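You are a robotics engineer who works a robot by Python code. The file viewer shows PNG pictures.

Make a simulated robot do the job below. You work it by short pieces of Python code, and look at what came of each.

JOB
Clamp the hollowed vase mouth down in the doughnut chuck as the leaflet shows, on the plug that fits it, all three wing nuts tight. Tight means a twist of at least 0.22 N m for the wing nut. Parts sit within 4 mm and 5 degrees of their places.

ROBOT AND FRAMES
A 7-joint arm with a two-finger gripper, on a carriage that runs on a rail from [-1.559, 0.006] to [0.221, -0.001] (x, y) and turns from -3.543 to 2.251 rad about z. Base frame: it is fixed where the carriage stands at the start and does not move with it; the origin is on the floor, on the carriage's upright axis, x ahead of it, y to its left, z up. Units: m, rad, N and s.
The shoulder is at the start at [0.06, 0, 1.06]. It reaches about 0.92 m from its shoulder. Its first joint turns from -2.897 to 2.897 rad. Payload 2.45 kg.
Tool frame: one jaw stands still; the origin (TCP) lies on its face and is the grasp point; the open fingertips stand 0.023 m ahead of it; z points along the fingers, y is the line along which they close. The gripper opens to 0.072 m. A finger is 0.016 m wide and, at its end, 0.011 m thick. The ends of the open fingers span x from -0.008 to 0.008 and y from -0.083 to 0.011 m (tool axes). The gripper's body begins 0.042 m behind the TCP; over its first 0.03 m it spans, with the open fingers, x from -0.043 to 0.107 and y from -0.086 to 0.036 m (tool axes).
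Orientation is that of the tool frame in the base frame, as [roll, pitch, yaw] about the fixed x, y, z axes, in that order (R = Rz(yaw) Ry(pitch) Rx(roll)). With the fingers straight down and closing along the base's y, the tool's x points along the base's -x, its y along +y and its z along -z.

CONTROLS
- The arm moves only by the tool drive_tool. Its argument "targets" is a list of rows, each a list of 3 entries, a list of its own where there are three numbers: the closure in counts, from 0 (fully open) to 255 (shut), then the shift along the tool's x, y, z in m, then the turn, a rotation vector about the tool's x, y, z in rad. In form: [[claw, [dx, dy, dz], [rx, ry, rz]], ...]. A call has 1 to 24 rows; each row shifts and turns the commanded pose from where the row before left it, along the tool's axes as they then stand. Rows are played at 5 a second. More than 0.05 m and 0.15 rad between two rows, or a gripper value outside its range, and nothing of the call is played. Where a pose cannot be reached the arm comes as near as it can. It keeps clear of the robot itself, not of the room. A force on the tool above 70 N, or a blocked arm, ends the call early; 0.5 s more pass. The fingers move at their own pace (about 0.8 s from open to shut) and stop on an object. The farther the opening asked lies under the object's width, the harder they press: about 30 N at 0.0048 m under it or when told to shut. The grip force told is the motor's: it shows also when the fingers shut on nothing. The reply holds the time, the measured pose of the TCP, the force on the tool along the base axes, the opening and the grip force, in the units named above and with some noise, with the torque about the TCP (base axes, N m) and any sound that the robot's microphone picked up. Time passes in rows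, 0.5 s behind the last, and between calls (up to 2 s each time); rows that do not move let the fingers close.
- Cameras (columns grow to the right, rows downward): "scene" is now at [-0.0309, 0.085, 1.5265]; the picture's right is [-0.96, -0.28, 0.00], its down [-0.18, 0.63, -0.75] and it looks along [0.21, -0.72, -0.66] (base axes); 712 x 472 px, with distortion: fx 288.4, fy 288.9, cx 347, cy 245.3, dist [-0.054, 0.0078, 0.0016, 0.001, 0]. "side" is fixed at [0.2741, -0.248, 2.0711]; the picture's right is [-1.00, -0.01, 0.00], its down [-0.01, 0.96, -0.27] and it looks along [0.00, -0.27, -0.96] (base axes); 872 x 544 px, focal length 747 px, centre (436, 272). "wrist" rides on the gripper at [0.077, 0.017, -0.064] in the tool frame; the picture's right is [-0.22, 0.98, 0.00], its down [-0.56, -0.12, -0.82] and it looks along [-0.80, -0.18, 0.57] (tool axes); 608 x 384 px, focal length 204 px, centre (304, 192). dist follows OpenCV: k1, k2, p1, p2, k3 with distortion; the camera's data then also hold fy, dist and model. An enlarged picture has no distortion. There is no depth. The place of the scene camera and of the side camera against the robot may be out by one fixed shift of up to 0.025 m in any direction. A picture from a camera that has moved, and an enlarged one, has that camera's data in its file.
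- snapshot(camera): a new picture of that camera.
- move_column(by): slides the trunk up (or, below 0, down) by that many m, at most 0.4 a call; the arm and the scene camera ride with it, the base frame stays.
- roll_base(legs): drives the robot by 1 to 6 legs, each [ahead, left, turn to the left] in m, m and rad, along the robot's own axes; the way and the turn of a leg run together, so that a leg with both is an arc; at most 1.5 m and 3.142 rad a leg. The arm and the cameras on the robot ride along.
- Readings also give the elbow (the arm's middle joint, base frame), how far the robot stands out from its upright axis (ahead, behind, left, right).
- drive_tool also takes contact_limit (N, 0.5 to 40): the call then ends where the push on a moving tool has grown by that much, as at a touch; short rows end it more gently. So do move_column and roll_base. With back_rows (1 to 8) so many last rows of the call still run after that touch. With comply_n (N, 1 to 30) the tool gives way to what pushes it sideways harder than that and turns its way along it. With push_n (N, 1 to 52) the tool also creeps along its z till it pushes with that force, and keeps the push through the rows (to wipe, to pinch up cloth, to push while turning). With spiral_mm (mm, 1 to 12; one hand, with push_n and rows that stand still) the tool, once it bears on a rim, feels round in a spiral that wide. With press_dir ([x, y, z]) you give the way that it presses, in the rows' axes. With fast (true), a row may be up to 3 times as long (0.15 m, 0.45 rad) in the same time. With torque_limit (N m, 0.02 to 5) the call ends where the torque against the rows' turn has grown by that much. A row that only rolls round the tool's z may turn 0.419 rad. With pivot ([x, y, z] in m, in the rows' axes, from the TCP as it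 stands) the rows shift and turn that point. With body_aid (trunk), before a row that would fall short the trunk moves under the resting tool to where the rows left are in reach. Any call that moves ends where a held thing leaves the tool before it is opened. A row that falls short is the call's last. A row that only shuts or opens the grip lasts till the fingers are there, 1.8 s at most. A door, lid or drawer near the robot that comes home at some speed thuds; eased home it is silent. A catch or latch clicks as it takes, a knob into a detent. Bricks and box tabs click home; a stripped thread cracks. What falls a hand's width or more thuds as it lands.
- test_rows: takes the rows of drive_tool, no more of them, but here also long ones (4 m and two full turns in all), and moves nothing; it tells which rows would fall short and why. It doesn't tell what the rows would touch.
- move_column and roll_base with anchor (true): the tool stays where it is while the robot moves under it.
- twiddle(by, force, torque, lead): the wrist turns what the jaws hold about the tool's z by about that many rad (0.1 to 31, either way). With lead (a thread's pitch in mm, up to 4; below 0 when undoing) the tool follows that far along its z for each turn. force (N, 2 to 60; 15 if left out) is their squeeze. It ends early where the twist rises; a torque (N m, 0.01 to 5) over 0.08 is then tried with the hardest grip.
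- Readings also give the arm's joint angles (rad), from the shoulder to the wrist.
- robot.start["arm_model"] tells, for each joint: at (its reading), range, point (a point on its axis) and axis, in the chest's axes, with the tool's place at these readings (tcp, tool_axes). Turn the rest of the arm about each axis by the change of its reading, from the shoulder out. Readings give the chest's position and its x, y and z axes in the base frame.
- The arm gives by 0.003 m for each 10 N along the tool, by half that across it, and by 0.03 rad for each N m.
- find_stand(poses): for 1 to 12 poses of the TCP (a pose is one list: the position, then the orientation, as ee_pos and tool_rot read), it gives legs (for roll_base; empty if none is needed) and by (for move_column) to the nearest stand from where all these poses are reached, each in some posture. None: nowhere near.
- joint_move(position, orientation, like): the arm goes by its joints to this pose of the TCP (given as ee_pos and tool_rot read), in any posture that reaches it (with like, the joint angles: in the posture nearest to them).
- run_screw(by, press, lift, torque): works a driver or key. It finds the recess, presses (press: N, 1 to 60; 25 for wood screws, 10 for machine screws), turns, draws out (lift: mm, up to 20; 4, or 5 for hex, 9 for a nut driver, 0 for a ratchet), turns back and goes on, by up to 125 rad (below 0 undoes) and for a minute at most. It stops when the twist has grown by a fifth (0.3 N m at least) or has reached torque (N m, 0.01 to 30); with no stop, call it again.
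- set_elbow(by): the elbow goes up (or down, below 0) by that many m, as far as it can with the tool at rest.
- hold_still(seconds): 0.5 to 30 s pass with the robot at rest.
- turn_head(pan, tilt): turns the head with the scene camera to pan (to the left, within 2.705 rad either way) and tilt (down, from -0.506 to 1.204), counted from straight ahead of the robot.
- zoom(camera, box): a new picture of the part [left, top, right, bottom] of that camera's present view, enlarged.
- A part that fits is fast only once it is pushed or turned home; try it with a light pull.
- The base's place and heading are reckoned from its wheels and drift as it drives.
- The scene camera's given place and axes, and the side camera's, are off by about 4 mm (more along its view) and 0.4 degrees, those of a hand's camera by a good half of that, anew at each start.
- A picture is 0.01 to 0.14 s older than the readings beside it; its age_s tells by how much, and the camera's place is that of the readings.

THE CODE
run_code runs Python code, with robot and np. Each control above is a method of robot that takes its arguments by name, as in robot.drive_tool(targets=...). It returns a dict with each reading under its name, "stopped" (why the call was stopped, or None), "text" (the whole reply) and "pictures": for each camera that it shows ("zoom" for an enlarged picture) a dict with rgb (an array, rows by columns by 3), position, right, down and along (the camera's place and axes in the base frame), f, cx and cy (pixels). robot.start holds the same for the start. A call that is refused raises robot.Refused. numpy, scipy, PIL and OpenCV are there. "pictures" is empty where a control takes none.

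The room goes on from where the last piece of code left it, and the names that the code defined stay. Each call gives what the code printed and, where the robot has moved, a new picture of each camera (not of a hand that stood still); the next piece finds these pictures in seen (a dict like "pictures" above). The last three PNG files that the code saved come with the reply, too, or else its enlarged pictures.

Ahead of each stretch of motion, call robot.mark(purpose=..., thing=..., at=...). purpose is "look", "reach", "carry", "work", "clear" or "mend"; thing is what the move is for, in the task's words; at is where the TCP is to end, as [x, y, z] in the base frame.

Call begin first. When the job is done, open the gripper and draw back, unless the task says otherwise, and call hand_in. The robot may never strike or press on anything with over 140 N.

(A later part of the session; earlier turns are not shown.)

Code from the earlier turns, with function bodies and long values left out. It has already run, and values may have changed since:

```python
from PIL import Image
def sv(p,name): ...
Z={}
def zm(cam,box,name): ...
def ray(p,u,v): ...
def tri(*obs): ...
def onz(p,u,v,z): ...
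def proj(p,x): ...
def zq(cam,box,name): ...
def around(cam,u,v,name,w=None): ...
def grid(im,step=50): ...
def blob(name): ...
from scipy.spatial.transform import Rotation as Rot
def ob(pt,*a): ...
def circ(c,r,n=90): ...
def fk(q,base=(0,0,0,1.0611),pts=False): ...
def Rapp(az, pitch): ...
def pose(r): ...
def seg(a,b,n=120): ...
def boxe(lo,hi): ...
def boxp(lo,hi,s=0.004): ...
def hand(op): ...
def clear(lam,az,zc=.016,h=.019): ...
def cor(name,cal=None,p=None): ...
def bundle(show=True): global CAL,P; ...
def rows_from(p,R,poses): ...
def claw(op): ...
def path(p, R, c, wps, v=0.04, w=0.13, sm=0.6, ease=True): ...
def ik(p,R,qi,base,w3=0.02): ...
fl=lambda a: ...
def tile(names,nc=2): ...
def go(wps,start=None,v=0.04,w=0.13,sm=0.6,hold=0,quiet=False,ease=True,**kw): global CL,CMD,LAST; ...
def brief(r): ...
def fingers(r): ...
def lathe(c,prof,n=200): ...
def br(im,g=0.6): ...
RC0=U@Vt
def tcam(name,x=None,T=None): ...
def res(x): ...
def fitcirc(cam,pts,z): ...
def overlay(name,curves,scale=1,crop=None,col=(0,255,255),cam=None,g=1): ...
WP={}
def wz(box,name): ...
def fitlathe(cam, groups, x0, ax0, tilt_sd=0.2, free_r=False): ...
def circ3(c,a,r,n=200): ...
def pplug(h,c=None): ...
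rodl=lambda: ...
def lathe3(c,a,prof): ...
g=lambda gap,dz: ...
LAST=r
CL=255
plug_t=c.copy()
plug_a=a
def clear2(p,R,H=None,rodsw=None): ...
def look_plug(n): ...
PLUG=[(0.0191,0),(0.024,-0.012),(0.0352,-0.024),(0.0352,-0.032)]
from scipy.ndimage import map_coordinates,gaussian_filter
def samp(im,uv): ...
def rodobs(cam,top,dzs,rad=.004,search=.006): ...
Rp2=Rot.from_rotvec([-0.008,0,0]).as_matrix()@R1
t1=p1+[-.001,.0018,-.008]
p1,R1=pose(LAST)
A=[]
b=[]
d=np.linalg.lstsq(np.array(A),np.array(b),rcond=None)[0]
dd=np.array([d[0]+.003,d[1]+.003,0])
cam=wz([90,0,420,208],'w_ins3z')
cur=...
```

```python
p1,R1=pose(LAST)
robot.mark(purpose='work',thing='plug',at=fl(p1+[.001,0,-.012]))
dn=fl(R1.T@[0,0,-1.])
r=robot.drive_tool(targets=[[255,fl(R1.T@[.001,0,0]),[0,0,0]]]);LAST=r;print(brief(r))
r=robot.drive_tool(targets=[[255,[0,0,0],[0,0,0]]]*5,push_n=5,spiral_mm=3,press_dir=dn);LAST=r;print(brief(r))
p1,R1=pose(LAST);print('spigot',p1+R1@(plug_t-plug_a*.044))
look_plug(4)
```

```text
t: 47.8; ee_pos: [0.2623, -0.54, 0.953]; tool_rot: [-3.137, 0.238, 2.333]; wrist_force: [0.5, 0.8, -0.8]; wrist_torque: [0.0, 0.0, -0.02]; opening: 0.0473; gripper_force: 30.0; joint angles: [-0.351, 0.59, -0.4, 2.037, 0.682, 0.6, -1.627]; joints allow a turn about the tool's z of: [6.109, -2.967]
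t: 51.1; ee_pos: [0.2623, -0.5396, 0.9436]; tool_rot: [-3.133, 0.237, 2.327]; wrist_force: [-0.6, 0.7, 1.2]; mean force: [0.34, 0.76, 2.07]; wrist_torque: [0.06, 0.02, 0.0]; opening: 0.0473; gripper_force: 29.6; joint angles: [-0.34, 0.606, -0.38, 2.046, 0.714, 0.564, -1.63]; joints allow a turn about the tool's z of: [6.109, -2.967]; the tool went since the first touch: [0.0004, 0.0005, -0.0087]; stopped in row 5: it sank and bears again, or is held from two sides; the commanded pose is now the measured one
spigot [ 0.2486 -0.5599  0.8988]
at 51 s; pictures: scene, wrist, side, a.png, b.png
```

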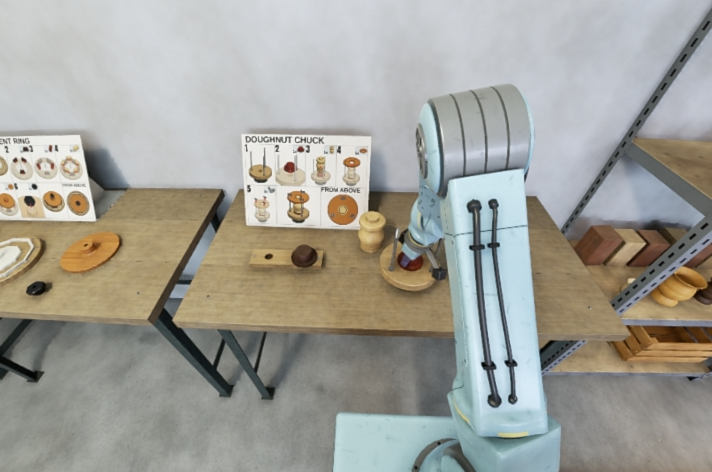

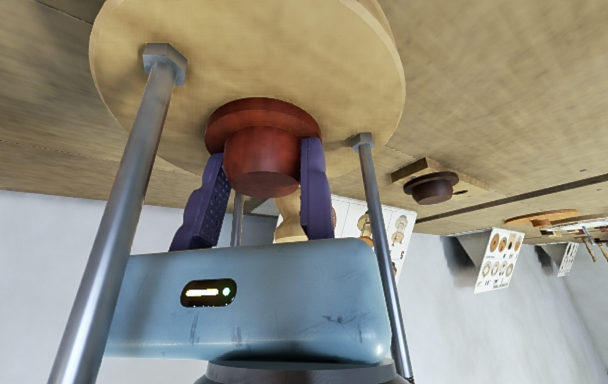

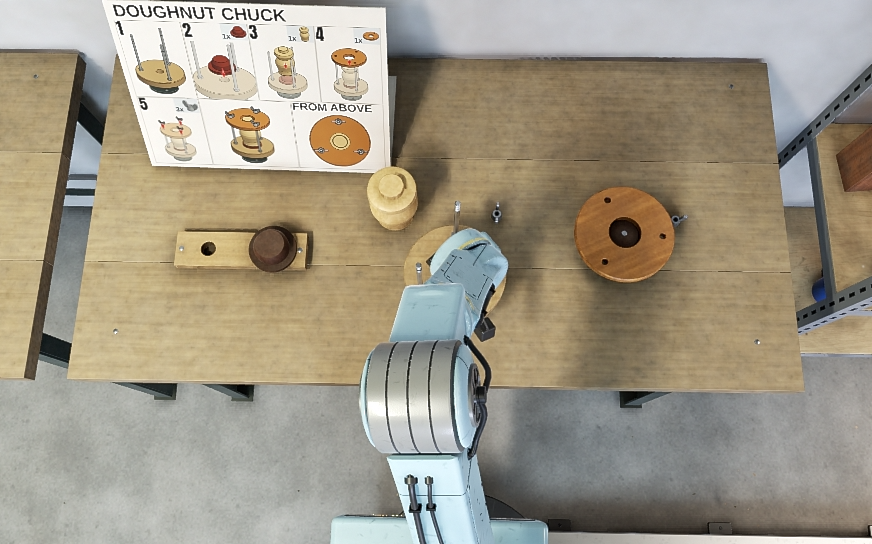

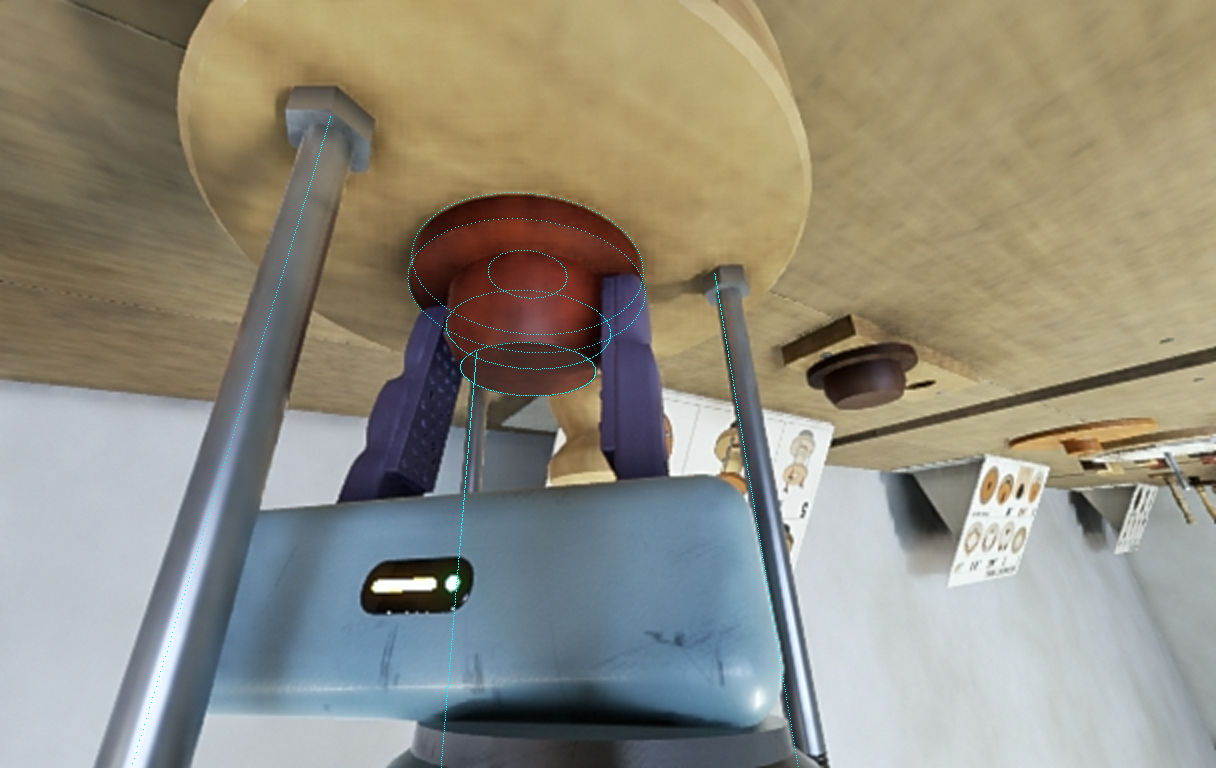

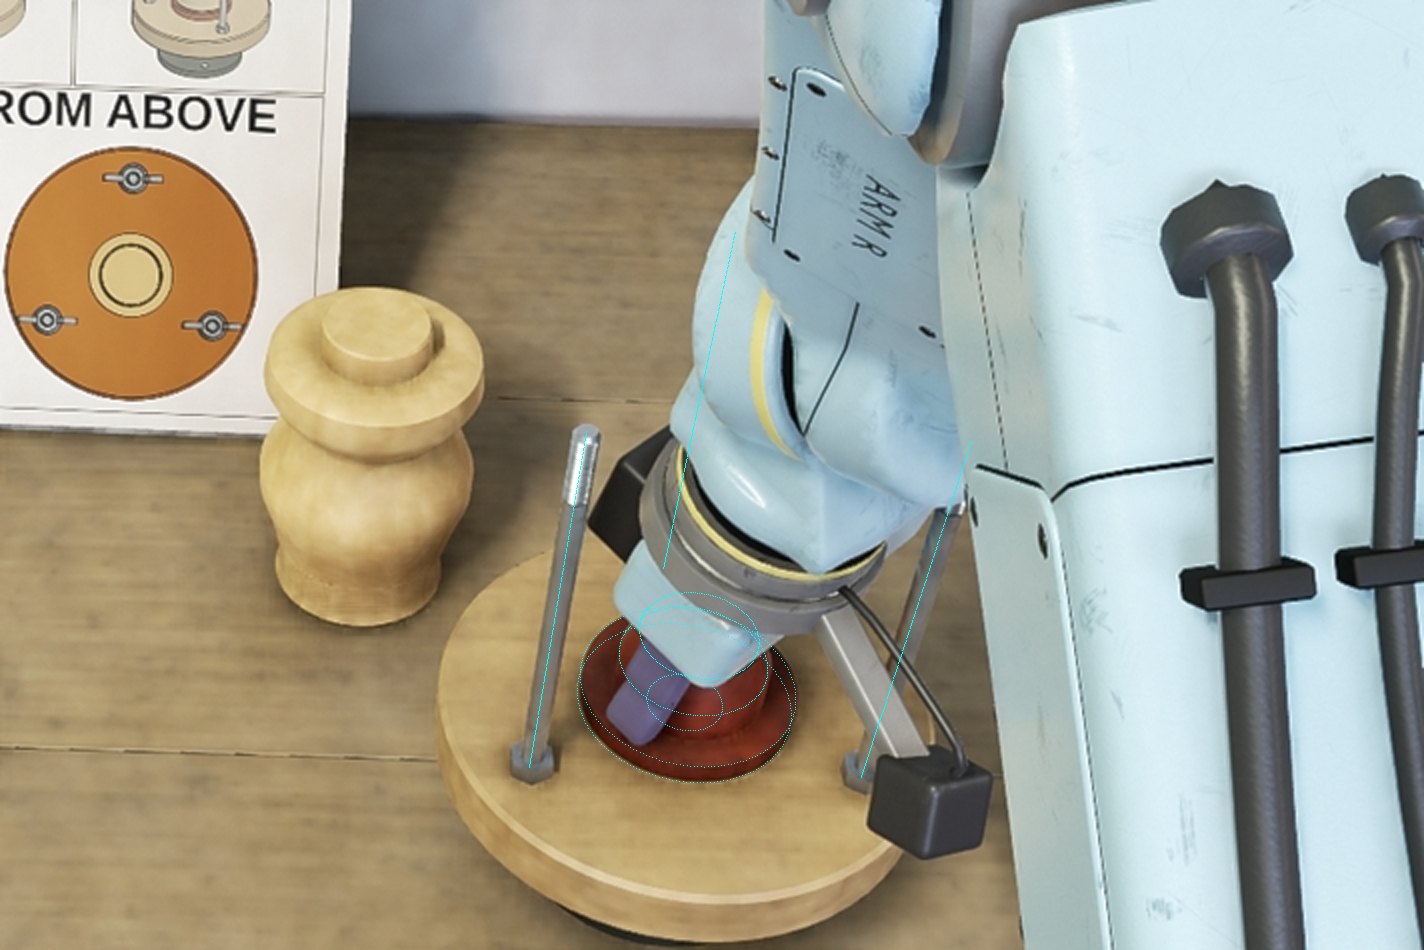

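```python
CT=np.array([0.0787,0.0164,-0.063])
def cpose(p):
    R=np.stack([p['right'],p['down'],p['along']],1).astype(float);U,_,Vt=np.linalg.svd(R);R=U@Vt@RC0.T
    return np.array(p['position'])-R@CT,R
for n in (2,3,4):
    nm='w_ins%d'%n
    for T in (WP[nm],cpose(Z[nm])):
        cam=tcam(nm,T=T);A=[];b=[]
        for k,dz in [('rodR',[(.06,.075),(.085,.1),(.11,.125)]),('rodL',[(.045,.055),(.06,.075),(.1,.13)])]:
            for nn,o,w in rodobs(cam,P[k]+[.002,.002,0],dz,rad=.0038,search=.003):A.append(nn[:2]);b.append(o)
        d=np.linalg.lstsq(np.array(A),np.array(b),rcond=None)[0]+.002
        print(n,T[0],d,T[0]+T[1]@(plug_t-plug_a*.044))
```

```text
2 [ 0.2637 -0.5413  0.9667] [0.003  0.0037] [ 0.2505 -0.5612  0.9216]
2 [ 0.263  -0.5429  0.9684] [0.0022 0.0021] [ 0.2497 -0.5628  0.9233]
3 [ 0.2617 -0.5404  0.9531] [0.0024 0.0021] [ 0.2484 -0.5607  0.9082]
3 [ 0.2615 -0.5407  0.9532] [0.0022 0.0018] [ 0.2482 -0.561   0.9083]
4 [ 0.2623 -0.5396  0.9436] [0.0016 0.0025] [ 0.2486 -0.5599  0.8988]
4 [ 0.2618 -0.5402  0.9442] [0.0012 0.0019] [ 0.248  -0.5605  0.8994]
at 51 s; pictures: none, as the robot has not moved
```

```python
def now():
    T=cpose(robot.snapshot(camera='wrist')['pictures']['wrist']);return T
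def wz(box,name):
    zq('wrist',box,name);WP[name]=cpose(Z[name]);return tcam(name,T=WP[name])
def minclear(ps,op):
    H=hand(op);return [min(min(v) for v in clear2(p,R,H).values()) for p,R,c in ps]
p1,R1=now()
Rv=Rapp(100,90)
vase=P['vase']+[.002,.002,.001]
gv=lambda gap,dz:vase+[0,0,-.0105+dz]+Rv@[0,.019+gap,-.023]
o=R1[:,1]*.0012
wps=[(p1+o+[0,0,.03],R1,claw(.056)),(p1+o+[0,0,.135],R1,claw(.056)),(gv(.007,.1)+[-.01,.02,0],Rv,claw(.056)),(gv(.007,.026),Rv,claw(.056))]
print(minclear(path(p1,R1,claw(.056),wps,v=.03),.056))
robot.mark(purpose='clear',thing='plug',at=fl(wps[1][0]))
r=robot.drive_tool(targets=[[claw(.056),[0,0,0],[0,0,0]],[claw(.056),[0,.0012,0],[0,0,0]]]);LAST=r;CL=claw(.056);print(brief(r))
robot.mark(purpose='reach',thing='vase',at=fl(gv(0,0)))
r=go(wps,start=now(),v=.03,hold=1)
cam=wz([170,50,370,200],'w_vase1');print(WP['w_vase1'][0])
VASE=[(.018,0),(.019,-.012),(.038,-.012)]
def fingers(r,T=None):
    p,R=T or now();op=r['opening']
    return [c@R.T+p for c in boxe([-.008,0,-.023],[.008,.011,.023])+boxe([-.008,-op-.011,-.023],[.008,-op,.023])]
Image.fromarray(overlay('w_vase1',lathe(vase,VASE)+fingers(LAST),2,cam=cam,col=(255,0,0))).save('a.png')
around('scene',412,262,'c_seat',w=80);Image.fromarray(overlay('c_seat',lathe(P['hole']+[0,0,.032],PLUG),2,g=.7)).save('b.png')
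```

```text
[8.3, 7.9, 9.3, 18.1, 17.5, 17.2, -2.3, -0.4, 20.6, 42.4, 60.6, 61.9, 62.0, 65.9]
t: 51.9; ee_pos: [0.2627, -0.5393, 0.9436]; tool_rot: [-3.133, 0.237, 2.327]; wrist_force: [-0.1, 0.8, 1.7]; wrist_torque: [-0.01, 0.02, -0.01]; opening: 0.0559; gripper_force: 0.0; joint angles: [-0.34, 0.606, -0.379, 2.047, 0.716, 0.562, -1.63]; joints allow a turn about the tool's z of: [6.109, -2.967]
15 rows; t: 54.8; ee_pos: [0.3076, -0.5923, 1.0765]; tool_rot: [3.125, 0.037, 1.857]; wrist_force: [-0.9, 6.5, 0.0]; wrist_torque: [0.12, 0.05, -0.34]; opening: 0.0572; gripper_force: 0.0; joint angles: [-0.648, 0.627, -0.731, 1.592, 0.136, 1.265, -0.866]; joints allow a turn about the tool's z of: [5.411, -2.967]; stops so far: 1, the hardest at 76 N; stopped in row 10: the force on the tool passed its limit at 76 N (the readings are from after the stop); the commanded pose is now the measured one 
 err [-0.0697  0.0893  0.0733] [-0.0323 -0.0246  0.112 ]
[ 0.3076 -0.5928  1.0778]
at 55 s; hardest force stop 76 N; pictures: scene, wrist, side, a.png, b.png
```

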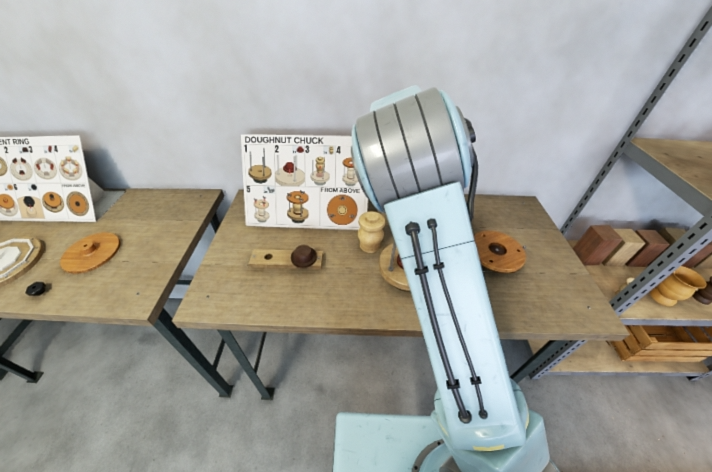

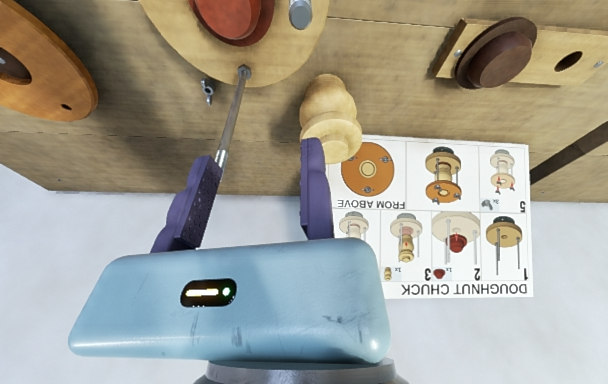

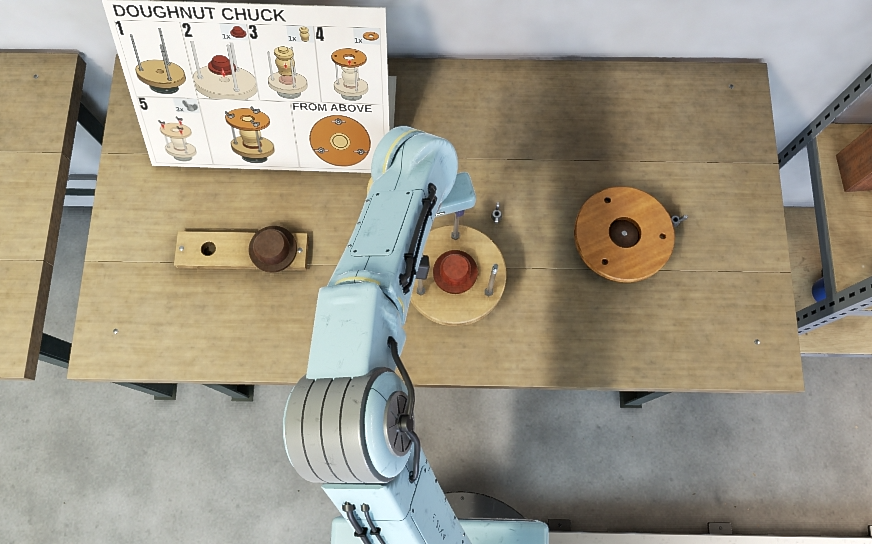

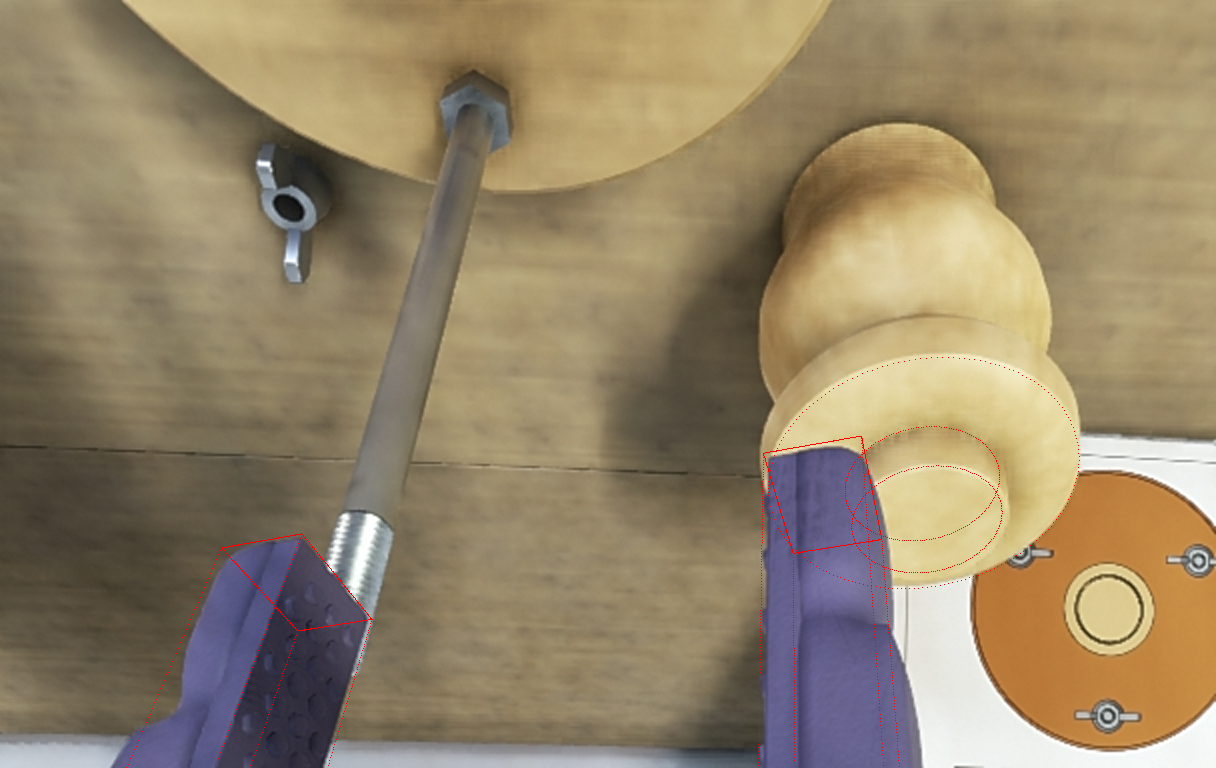

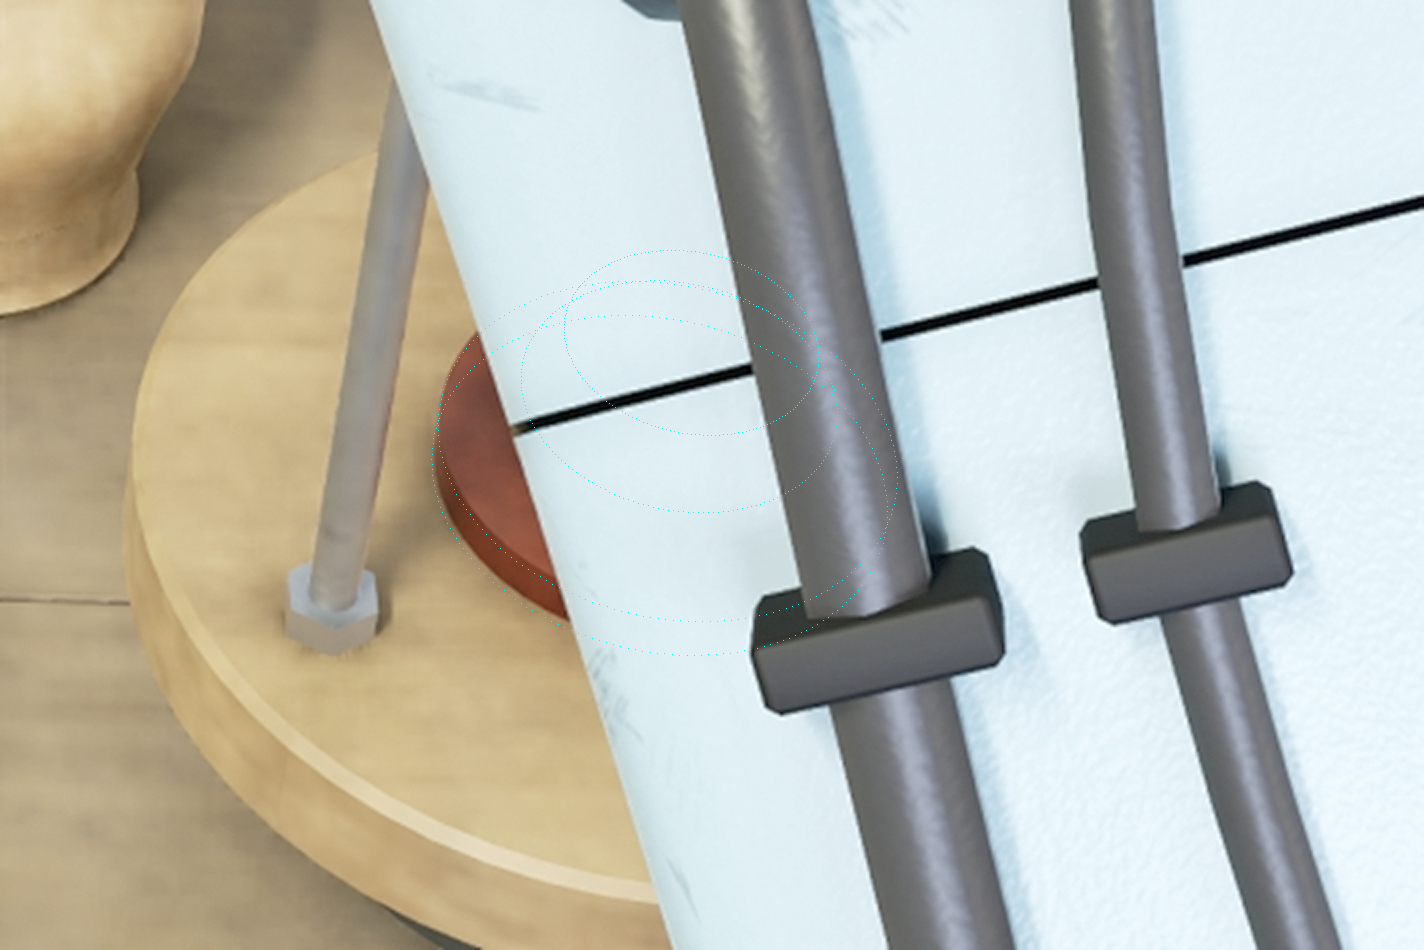

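```python
CL=claw(.056)
p1,R1=now()
wps=[(p1+[.001,.006,.008],R1,CL),(p1+[.008,.004,.03],R1,CL),(gv(.007,.12)+[-.005,.02,0],Rv,CL),(gv(.007,.026),Rv,CL)]
mc=minclear(path(p1,R1,CL,wps,v=.006,sm=2),.056);print(mc)
assert min(mc[3:])>12
robot.mark(purpose='mend',thing='vase',at=fl(wps[-1][0]))
r=go(wps,start=(p1,R1),v=.022,sm=.4,hold=1)
cam=wz([170,50,370,200],'w_vase1');print(WP['w_vase1'][0],r['chest axes'],r['robot x, y, heading'])
Image.fromarray(overlay('w_vase1',lathe(vase,VASE)+fingers(LAST),2,cam=cam,col=(255,0,0))).save('a.png')
zq('side',[380,190,560,330],'s_seat');Image.fromarray(overlay('s_seat',lathe(P['hole']+[0,0,.032],PLUG)+rodl(),1.6,g=.7)).save('b.png')
```

```text
[2.8, 6.1, 10.0, 14.6, 18.7, 21.7, 23.7, 24.8, 25.0, 25.3, 25.9, 27.2, 29.4, 32.2, 35.6, 39.3, 43.4, 47.7, 52.3, 56.9, 60.8, 63.7, 65.6, 66.6, 67.3, 68.2, 69.3, 70.3, 70.4, 68.0, 66.0, 64.5, 63.4, 62.9, 62.9, 63.3, 64.3, 65.3, 65.9]
13 rows; t: 57.6; ee_pos: [0.3785, -0.6776, 1.0036]; tool_rot: [3.14, 0.011, 1.766]; wrist_force: [-0.8, -0.1, -0.1]; wrist_torque: [-0.01, -0.01, -0.01]; opening: 0.0572; gripper_force: 0.2; joint angles: [-0.595, 0.941, -0.672, 1.197, 0.182, 1.393, -0.688]; joints allow a turn about the tool's z of: [4.712, -2.967]; stops so far: 1, the hardest at 76 N 
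 err [0.0012 0.004  0.0004] [-0.0105 -0.0036  0.0207]
[ 0.3781 -0.6795  1.004 ] [[-0.0136, -0.9999, 0.0], [0.9999, -0.0136, 0.0], [0.0, 0.0, 1.0]] [0.2163, 0.0003, -1.583]
at 58 s; pictures: scene, wrist, side, a.png, b.png
```

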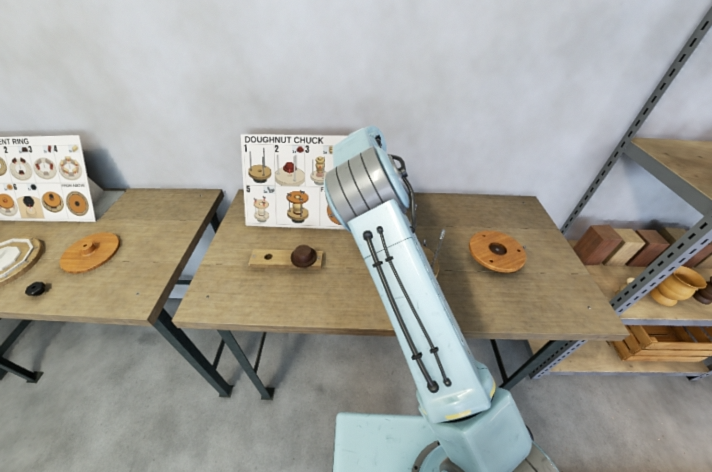

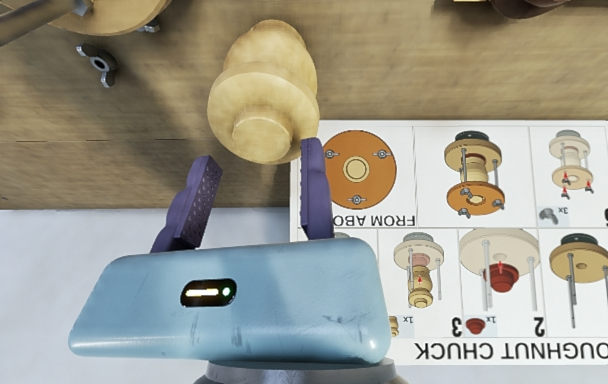

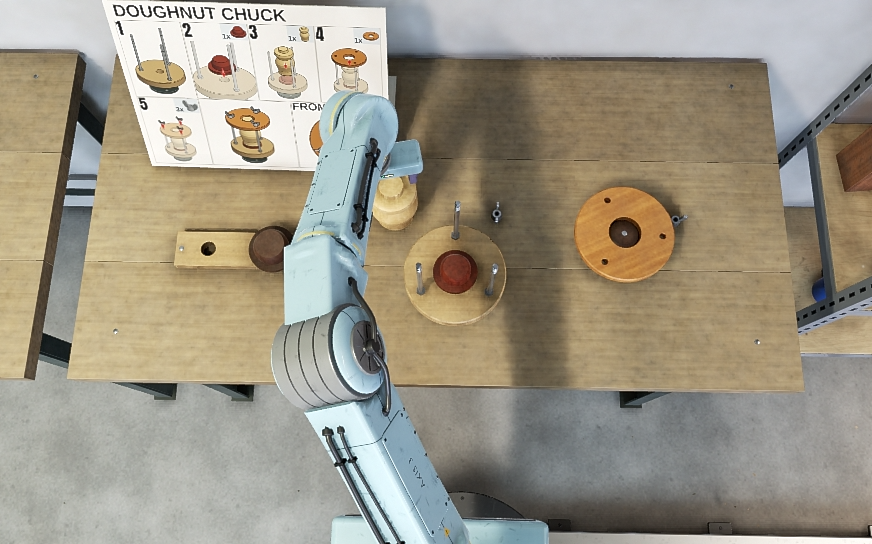

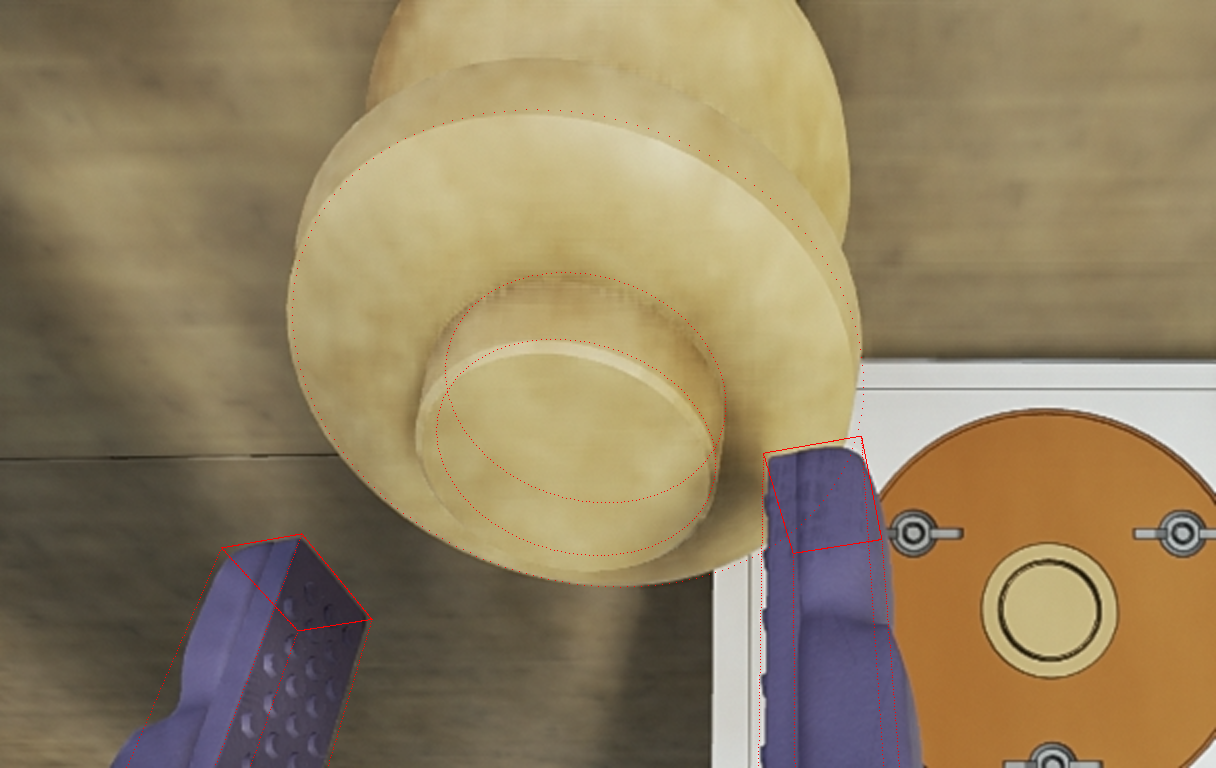

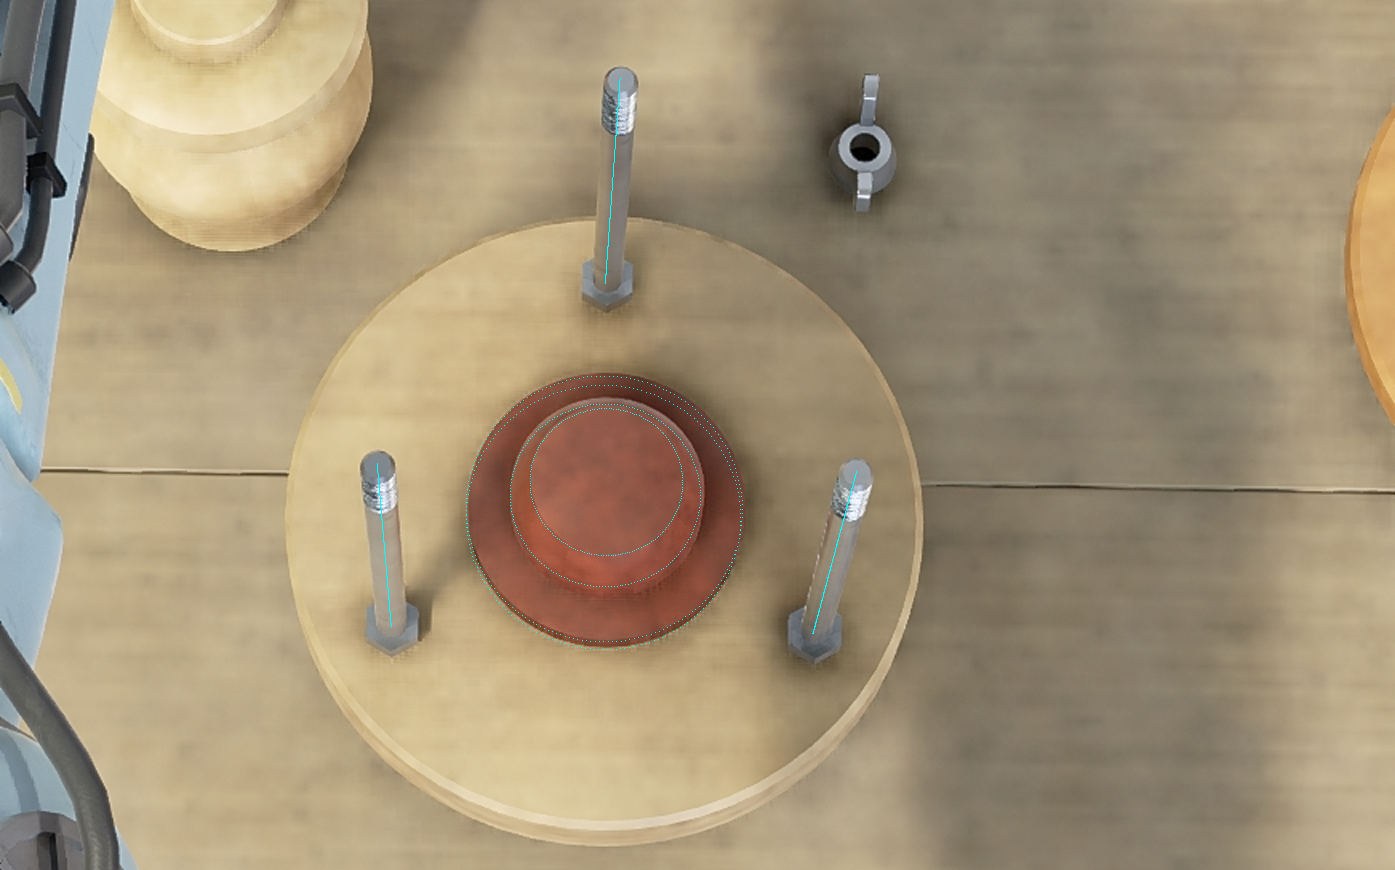

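```python
fp=np.array([(287,320),(310,225),(400,140),(520,113),(650,135),(780,210),(850,330),(852,410),(700,572),(610,585),(480,558),(370,490),(310,410)])/2
tp=np.array([(425,430),(470,372),(550,353),(640,378),(703,450),(700,520),(600,572),(520,556),(450,505)])/2
for dz in (-.002,0,.002):print(fitcirc(cam,fp,vase[2]-.012+dz),fitcirc(cam,tp,vase[2]+dz))
print(fitcirc(cor('s_chuck'),[(198.5,115),(268,47),(340,115),(270,177),(220,67),(320,66),(220,160),(322,158)],P['vase'][2]-.012))
```

```text
(array([ 0.3502, -0.6875,  0.9507]), 0.03839, 0.00028) (array([ 0.3496, -0.6904,  0.9627]), 0.019, 0.00021)
(array([ 0.3507, -0.6859,  0.9527]), 0.03775, 0.00027) (array([ 0.3501, -0.6887,  0.9647]), 0.01865, 0.0002)
(array([ 0.3512, -0.6844,  0.9547]), 0.03712, 0.00027) (array([ 0.3507, -0.6869,  0.9667]), 0.01831, 0.0002)
(array([ 0.3487, -0.6866,  0.9517]), 0.03902, 0.00043)
at 58 s; pictures: none, as the robot has not moved
```

```python
vase=np.array([0.3502,-0.688,0.965])
gv=lambda gap,dz:vase+[0,0,-.0105+dz]+Rv@[0,.0195+gap,-.023]
robot.mark(purpose='reach',thing='vase',at=fl(gv(0,0)))
r=go([(gv(.004,.012),Rv,CL),(gv(.003,.002),Rv,claw(.051)),(gv(0.0003,0),Rv,claw(.047))],start=now(),v=0.008,sm=.3,contact_limit=4)
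print(now()[0],gv(0,0))
def grip(*ops):
    global LAST,CL
    r=robot.drive_tool(targets=[[claw(o),[0,0,0],[0,0,0]] for o in ops]);LAST=r;CL=claw(ops[-1]);print(brief(r));return r
if not r['stopped']:
    grip(.043,.039,0,0)
cam=wz([170,70,370,220],'w_vase2');print(WP['w_vase2'][0])
VASE=[(.0187,0),(.0195,-.012),(.0385,-.015),(.03,-.126)]
Image.fromarray(overlay('w_vase2',lathe(vase,VASE)+fingers(LAST),2,cam=cam,col=(255,0,0))).save('a.png')
```

```text
5 rows; t: 59.6; ee_pos: [0.3709, -0.6837, 0.9788]; tool_rot: [3.139, 0.001, 1.742]; wrist_force: [1.5, 0.5, 1.2]; wrist_torque: [0.02, -0.02, 0.03]; opening: 0.0475; gripper_force: 0.0; joint angles: [-0.571, 0.983, -0.66, 1.185, 0.206, 1.368, -0.67]; joints allow a turn about the tool's z of: [4.712, -2.967]; stops so far: 1, the hardest at 76 N; stopped in row 5: the force on the tool changed by as much as was asked; the commanded pose now lies on the row's line, as far along as the tool got 
 err [0.0012 0.0009 0.0013] [-0.0005 -0.0027 -0.0033]
[ 0.3702 -0.6865  0.9781] [ 0.3694 -0.6846  0.9775]
[ 0.3702 -0.6865  0.9781]
at 60 s; pictures: scene, wrist, side, a.png
```

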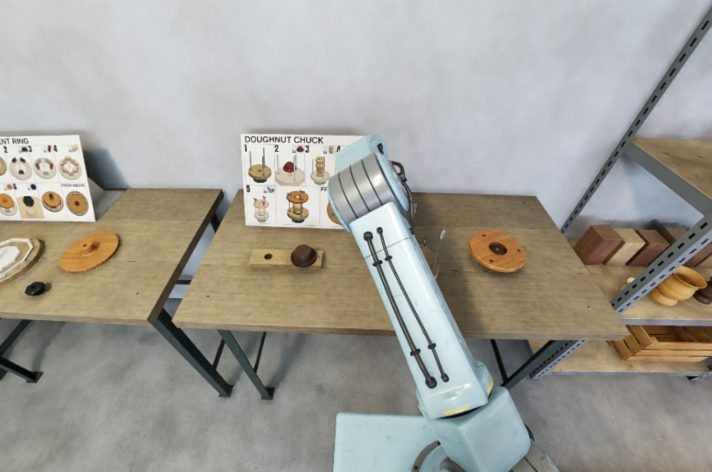

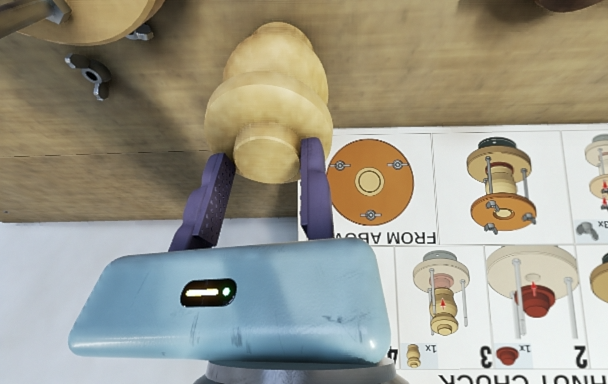

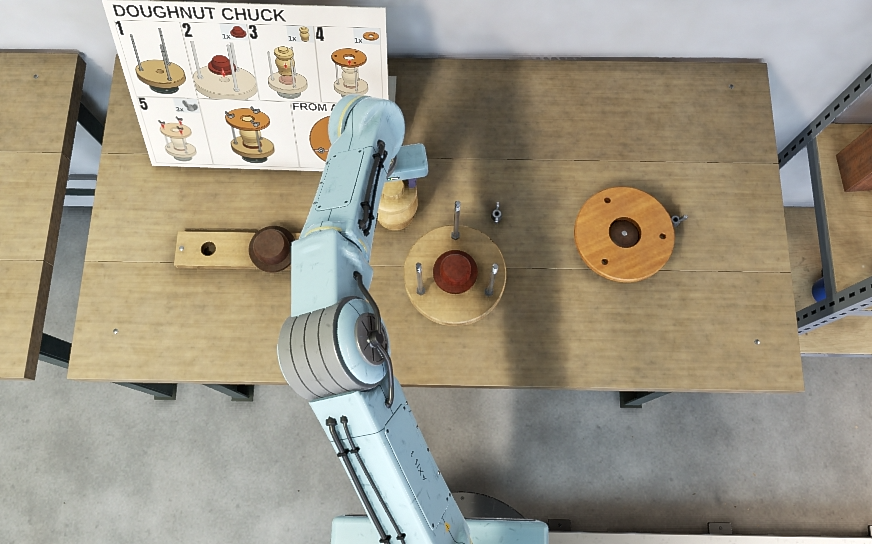

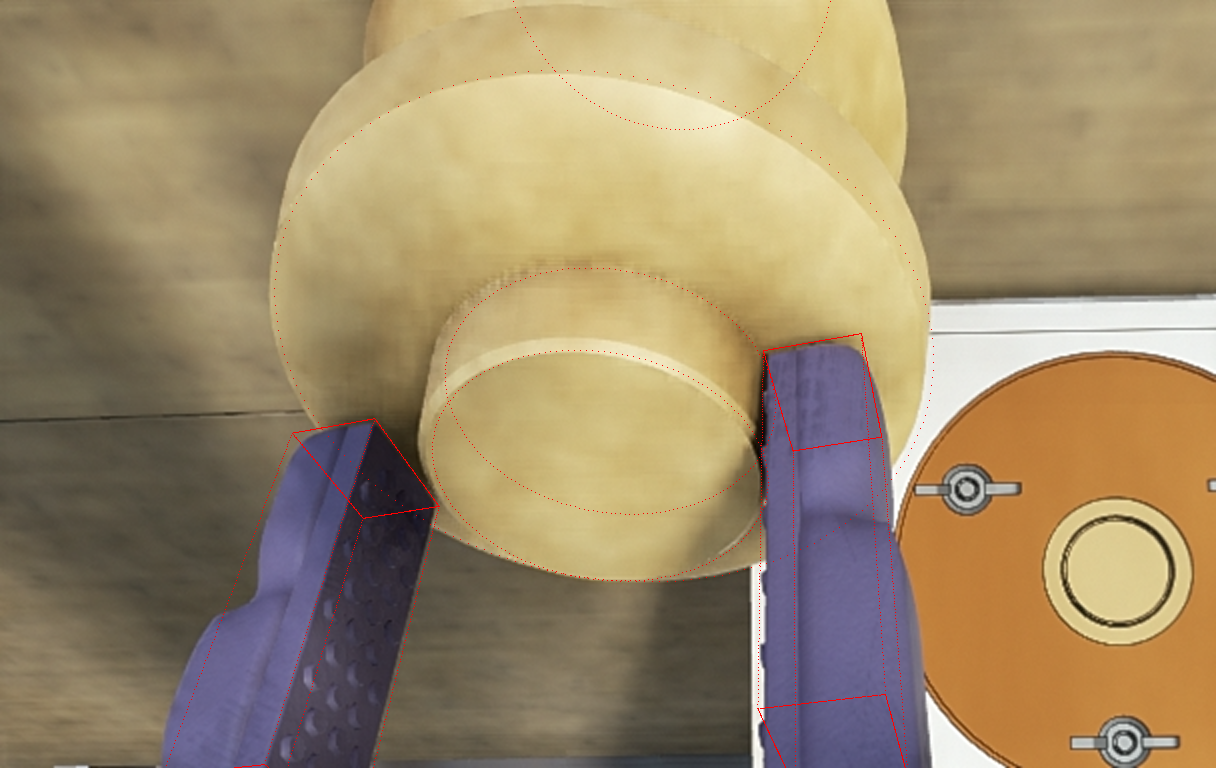

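```python
grip(.043,.039,0,0)
cam=wz([170,0,370,220],'w_vase3')
p1,R1=now()
vase_t=R1.T@(vase-p1);vase_t[1]=-LAST['opening']/2;print(vase_t)
CC=np.array([0.2495,-0.5605,0.909])
pv=lambda h:CC+[0,0,.008+.126+h]-Rv@vase_t
wps=[(p1+[0,0,.03],R1,255),(p1+[-.01,.035,.235],Rv,255),(pv(.162),Rv,255),(pv(.13),Rv,255)]
rw=np.array([P[k]+[.002,.002,.001] for k in('rodF','rodL','rodR')])
def vclear(ps):
    out=[]
    for p,R,c in ps:
        b=p+R@(vase_t+[0,0,.126]);out.append(round(1000*float(np.min(np.hypot(np.maximum(0,np.linalg.norm(rw[:,:2]-b[:2],axis=1)-.044),np.maximum(0,b[2]-rw[:,2]))))))
    return out
vc=vclear(path(p1,R1,255,wps,v=.005,sm=4));print(min(vc));assert min(vc)>12
t=robot.test_rows(targets=rows_from(p1,R1,wps));print(t['text']);assert 'every row' in t['text']
robot.mark(purpose='carry',thing='vase',at=fl(pv(0)))
r=go([(p1+[0,0,.012],R1,255)],start=(p1,R1),v=.006)
if not r['stopped']: r=go(wps,start=CMD,v=.027,hold=2)
cam=wz([170,0,370,220],'w_vase4')
Image.fromarray(tile(['w_vase3','w_vase4'])).save('a.png')
p1,R1=now()
around('scene',412,205,'c_vase4',w=200);Image.fromarray(overlay('c_vase4',lathe3(p1+R1@vase_t,-R1[:,2],VASE)+rodl(),2,col=(255,0,0))).save('b.png')
```

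```text
t: 61.0; ee_pos: [0.3706, -0.6838, 0.9788]; tool_rot: [3.139, 0.001, 1.742]; wrist_force: [0.1, 0.0, -0.7]; mean force: [-0.06, -0.04, 0.08]; wrist_torque: [-0.01, 0.05, -0.02]; opening: 0.0396; gripper_force: 28.2; joint angles: [-0.571, 0.983, -0.66, 1.185, 0.206, 1.368, -0.67]; joints allow a turn about the tool's z of: [4.712, -2.967]; stops so far: 1, the hardest at 76 N
[ 0.002  -0.0198  0.0131]
18
every row is in reach
4 rows; t: 62.1; ee_pos: [0.3714, -0.6846, 0.9906]; tool_rot: [3.138, 0.001, 1.742]; wrist_force: [0.1, 0.2, -0.4]; wrist_torque: [-0.04, -0.02, 0.02]; opening: 0.0396; gripper_force: 28.5; joint angles: [-0.569, 0.969, -0.661, 1.173, 0.185, 1.396, -0.674]; joints allow a turn about the tool's z of: [4.712, -2.967]; stops so far: 1, the hardest at 76 N 
 err [0.0016 0.002  0.0004] [ 0.0006 -0.0017  0.0005]
18 rows; t: 65.7; ee_pos: [0.2702, -0.5567, 1.1873]; tool_rot: [-3.135, 0.0, 1.749]; wrist_force: [-0.5, 0.5, -2.6]; mean force: [0.58, -0.34, -2.67]; wrist_torque: [0.0, -0.04, 0.01]; opening: 0.0396; gripper_force: 28.0; joint angles: [-0.66, 0.447, -0.787, 1.513, -0.143, 1.564, -0.812]; joints allow a turn about the tool's z of: [5.236, -2.443]; stops so far: 1, the hardest at 76 N 
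 err [0.0009 0.0023 0.0012] [-0.0012  0.0065  0.0037]
tile 700 400
at 66 s; pictures: scene, wrist, side, a.png, b.png
```

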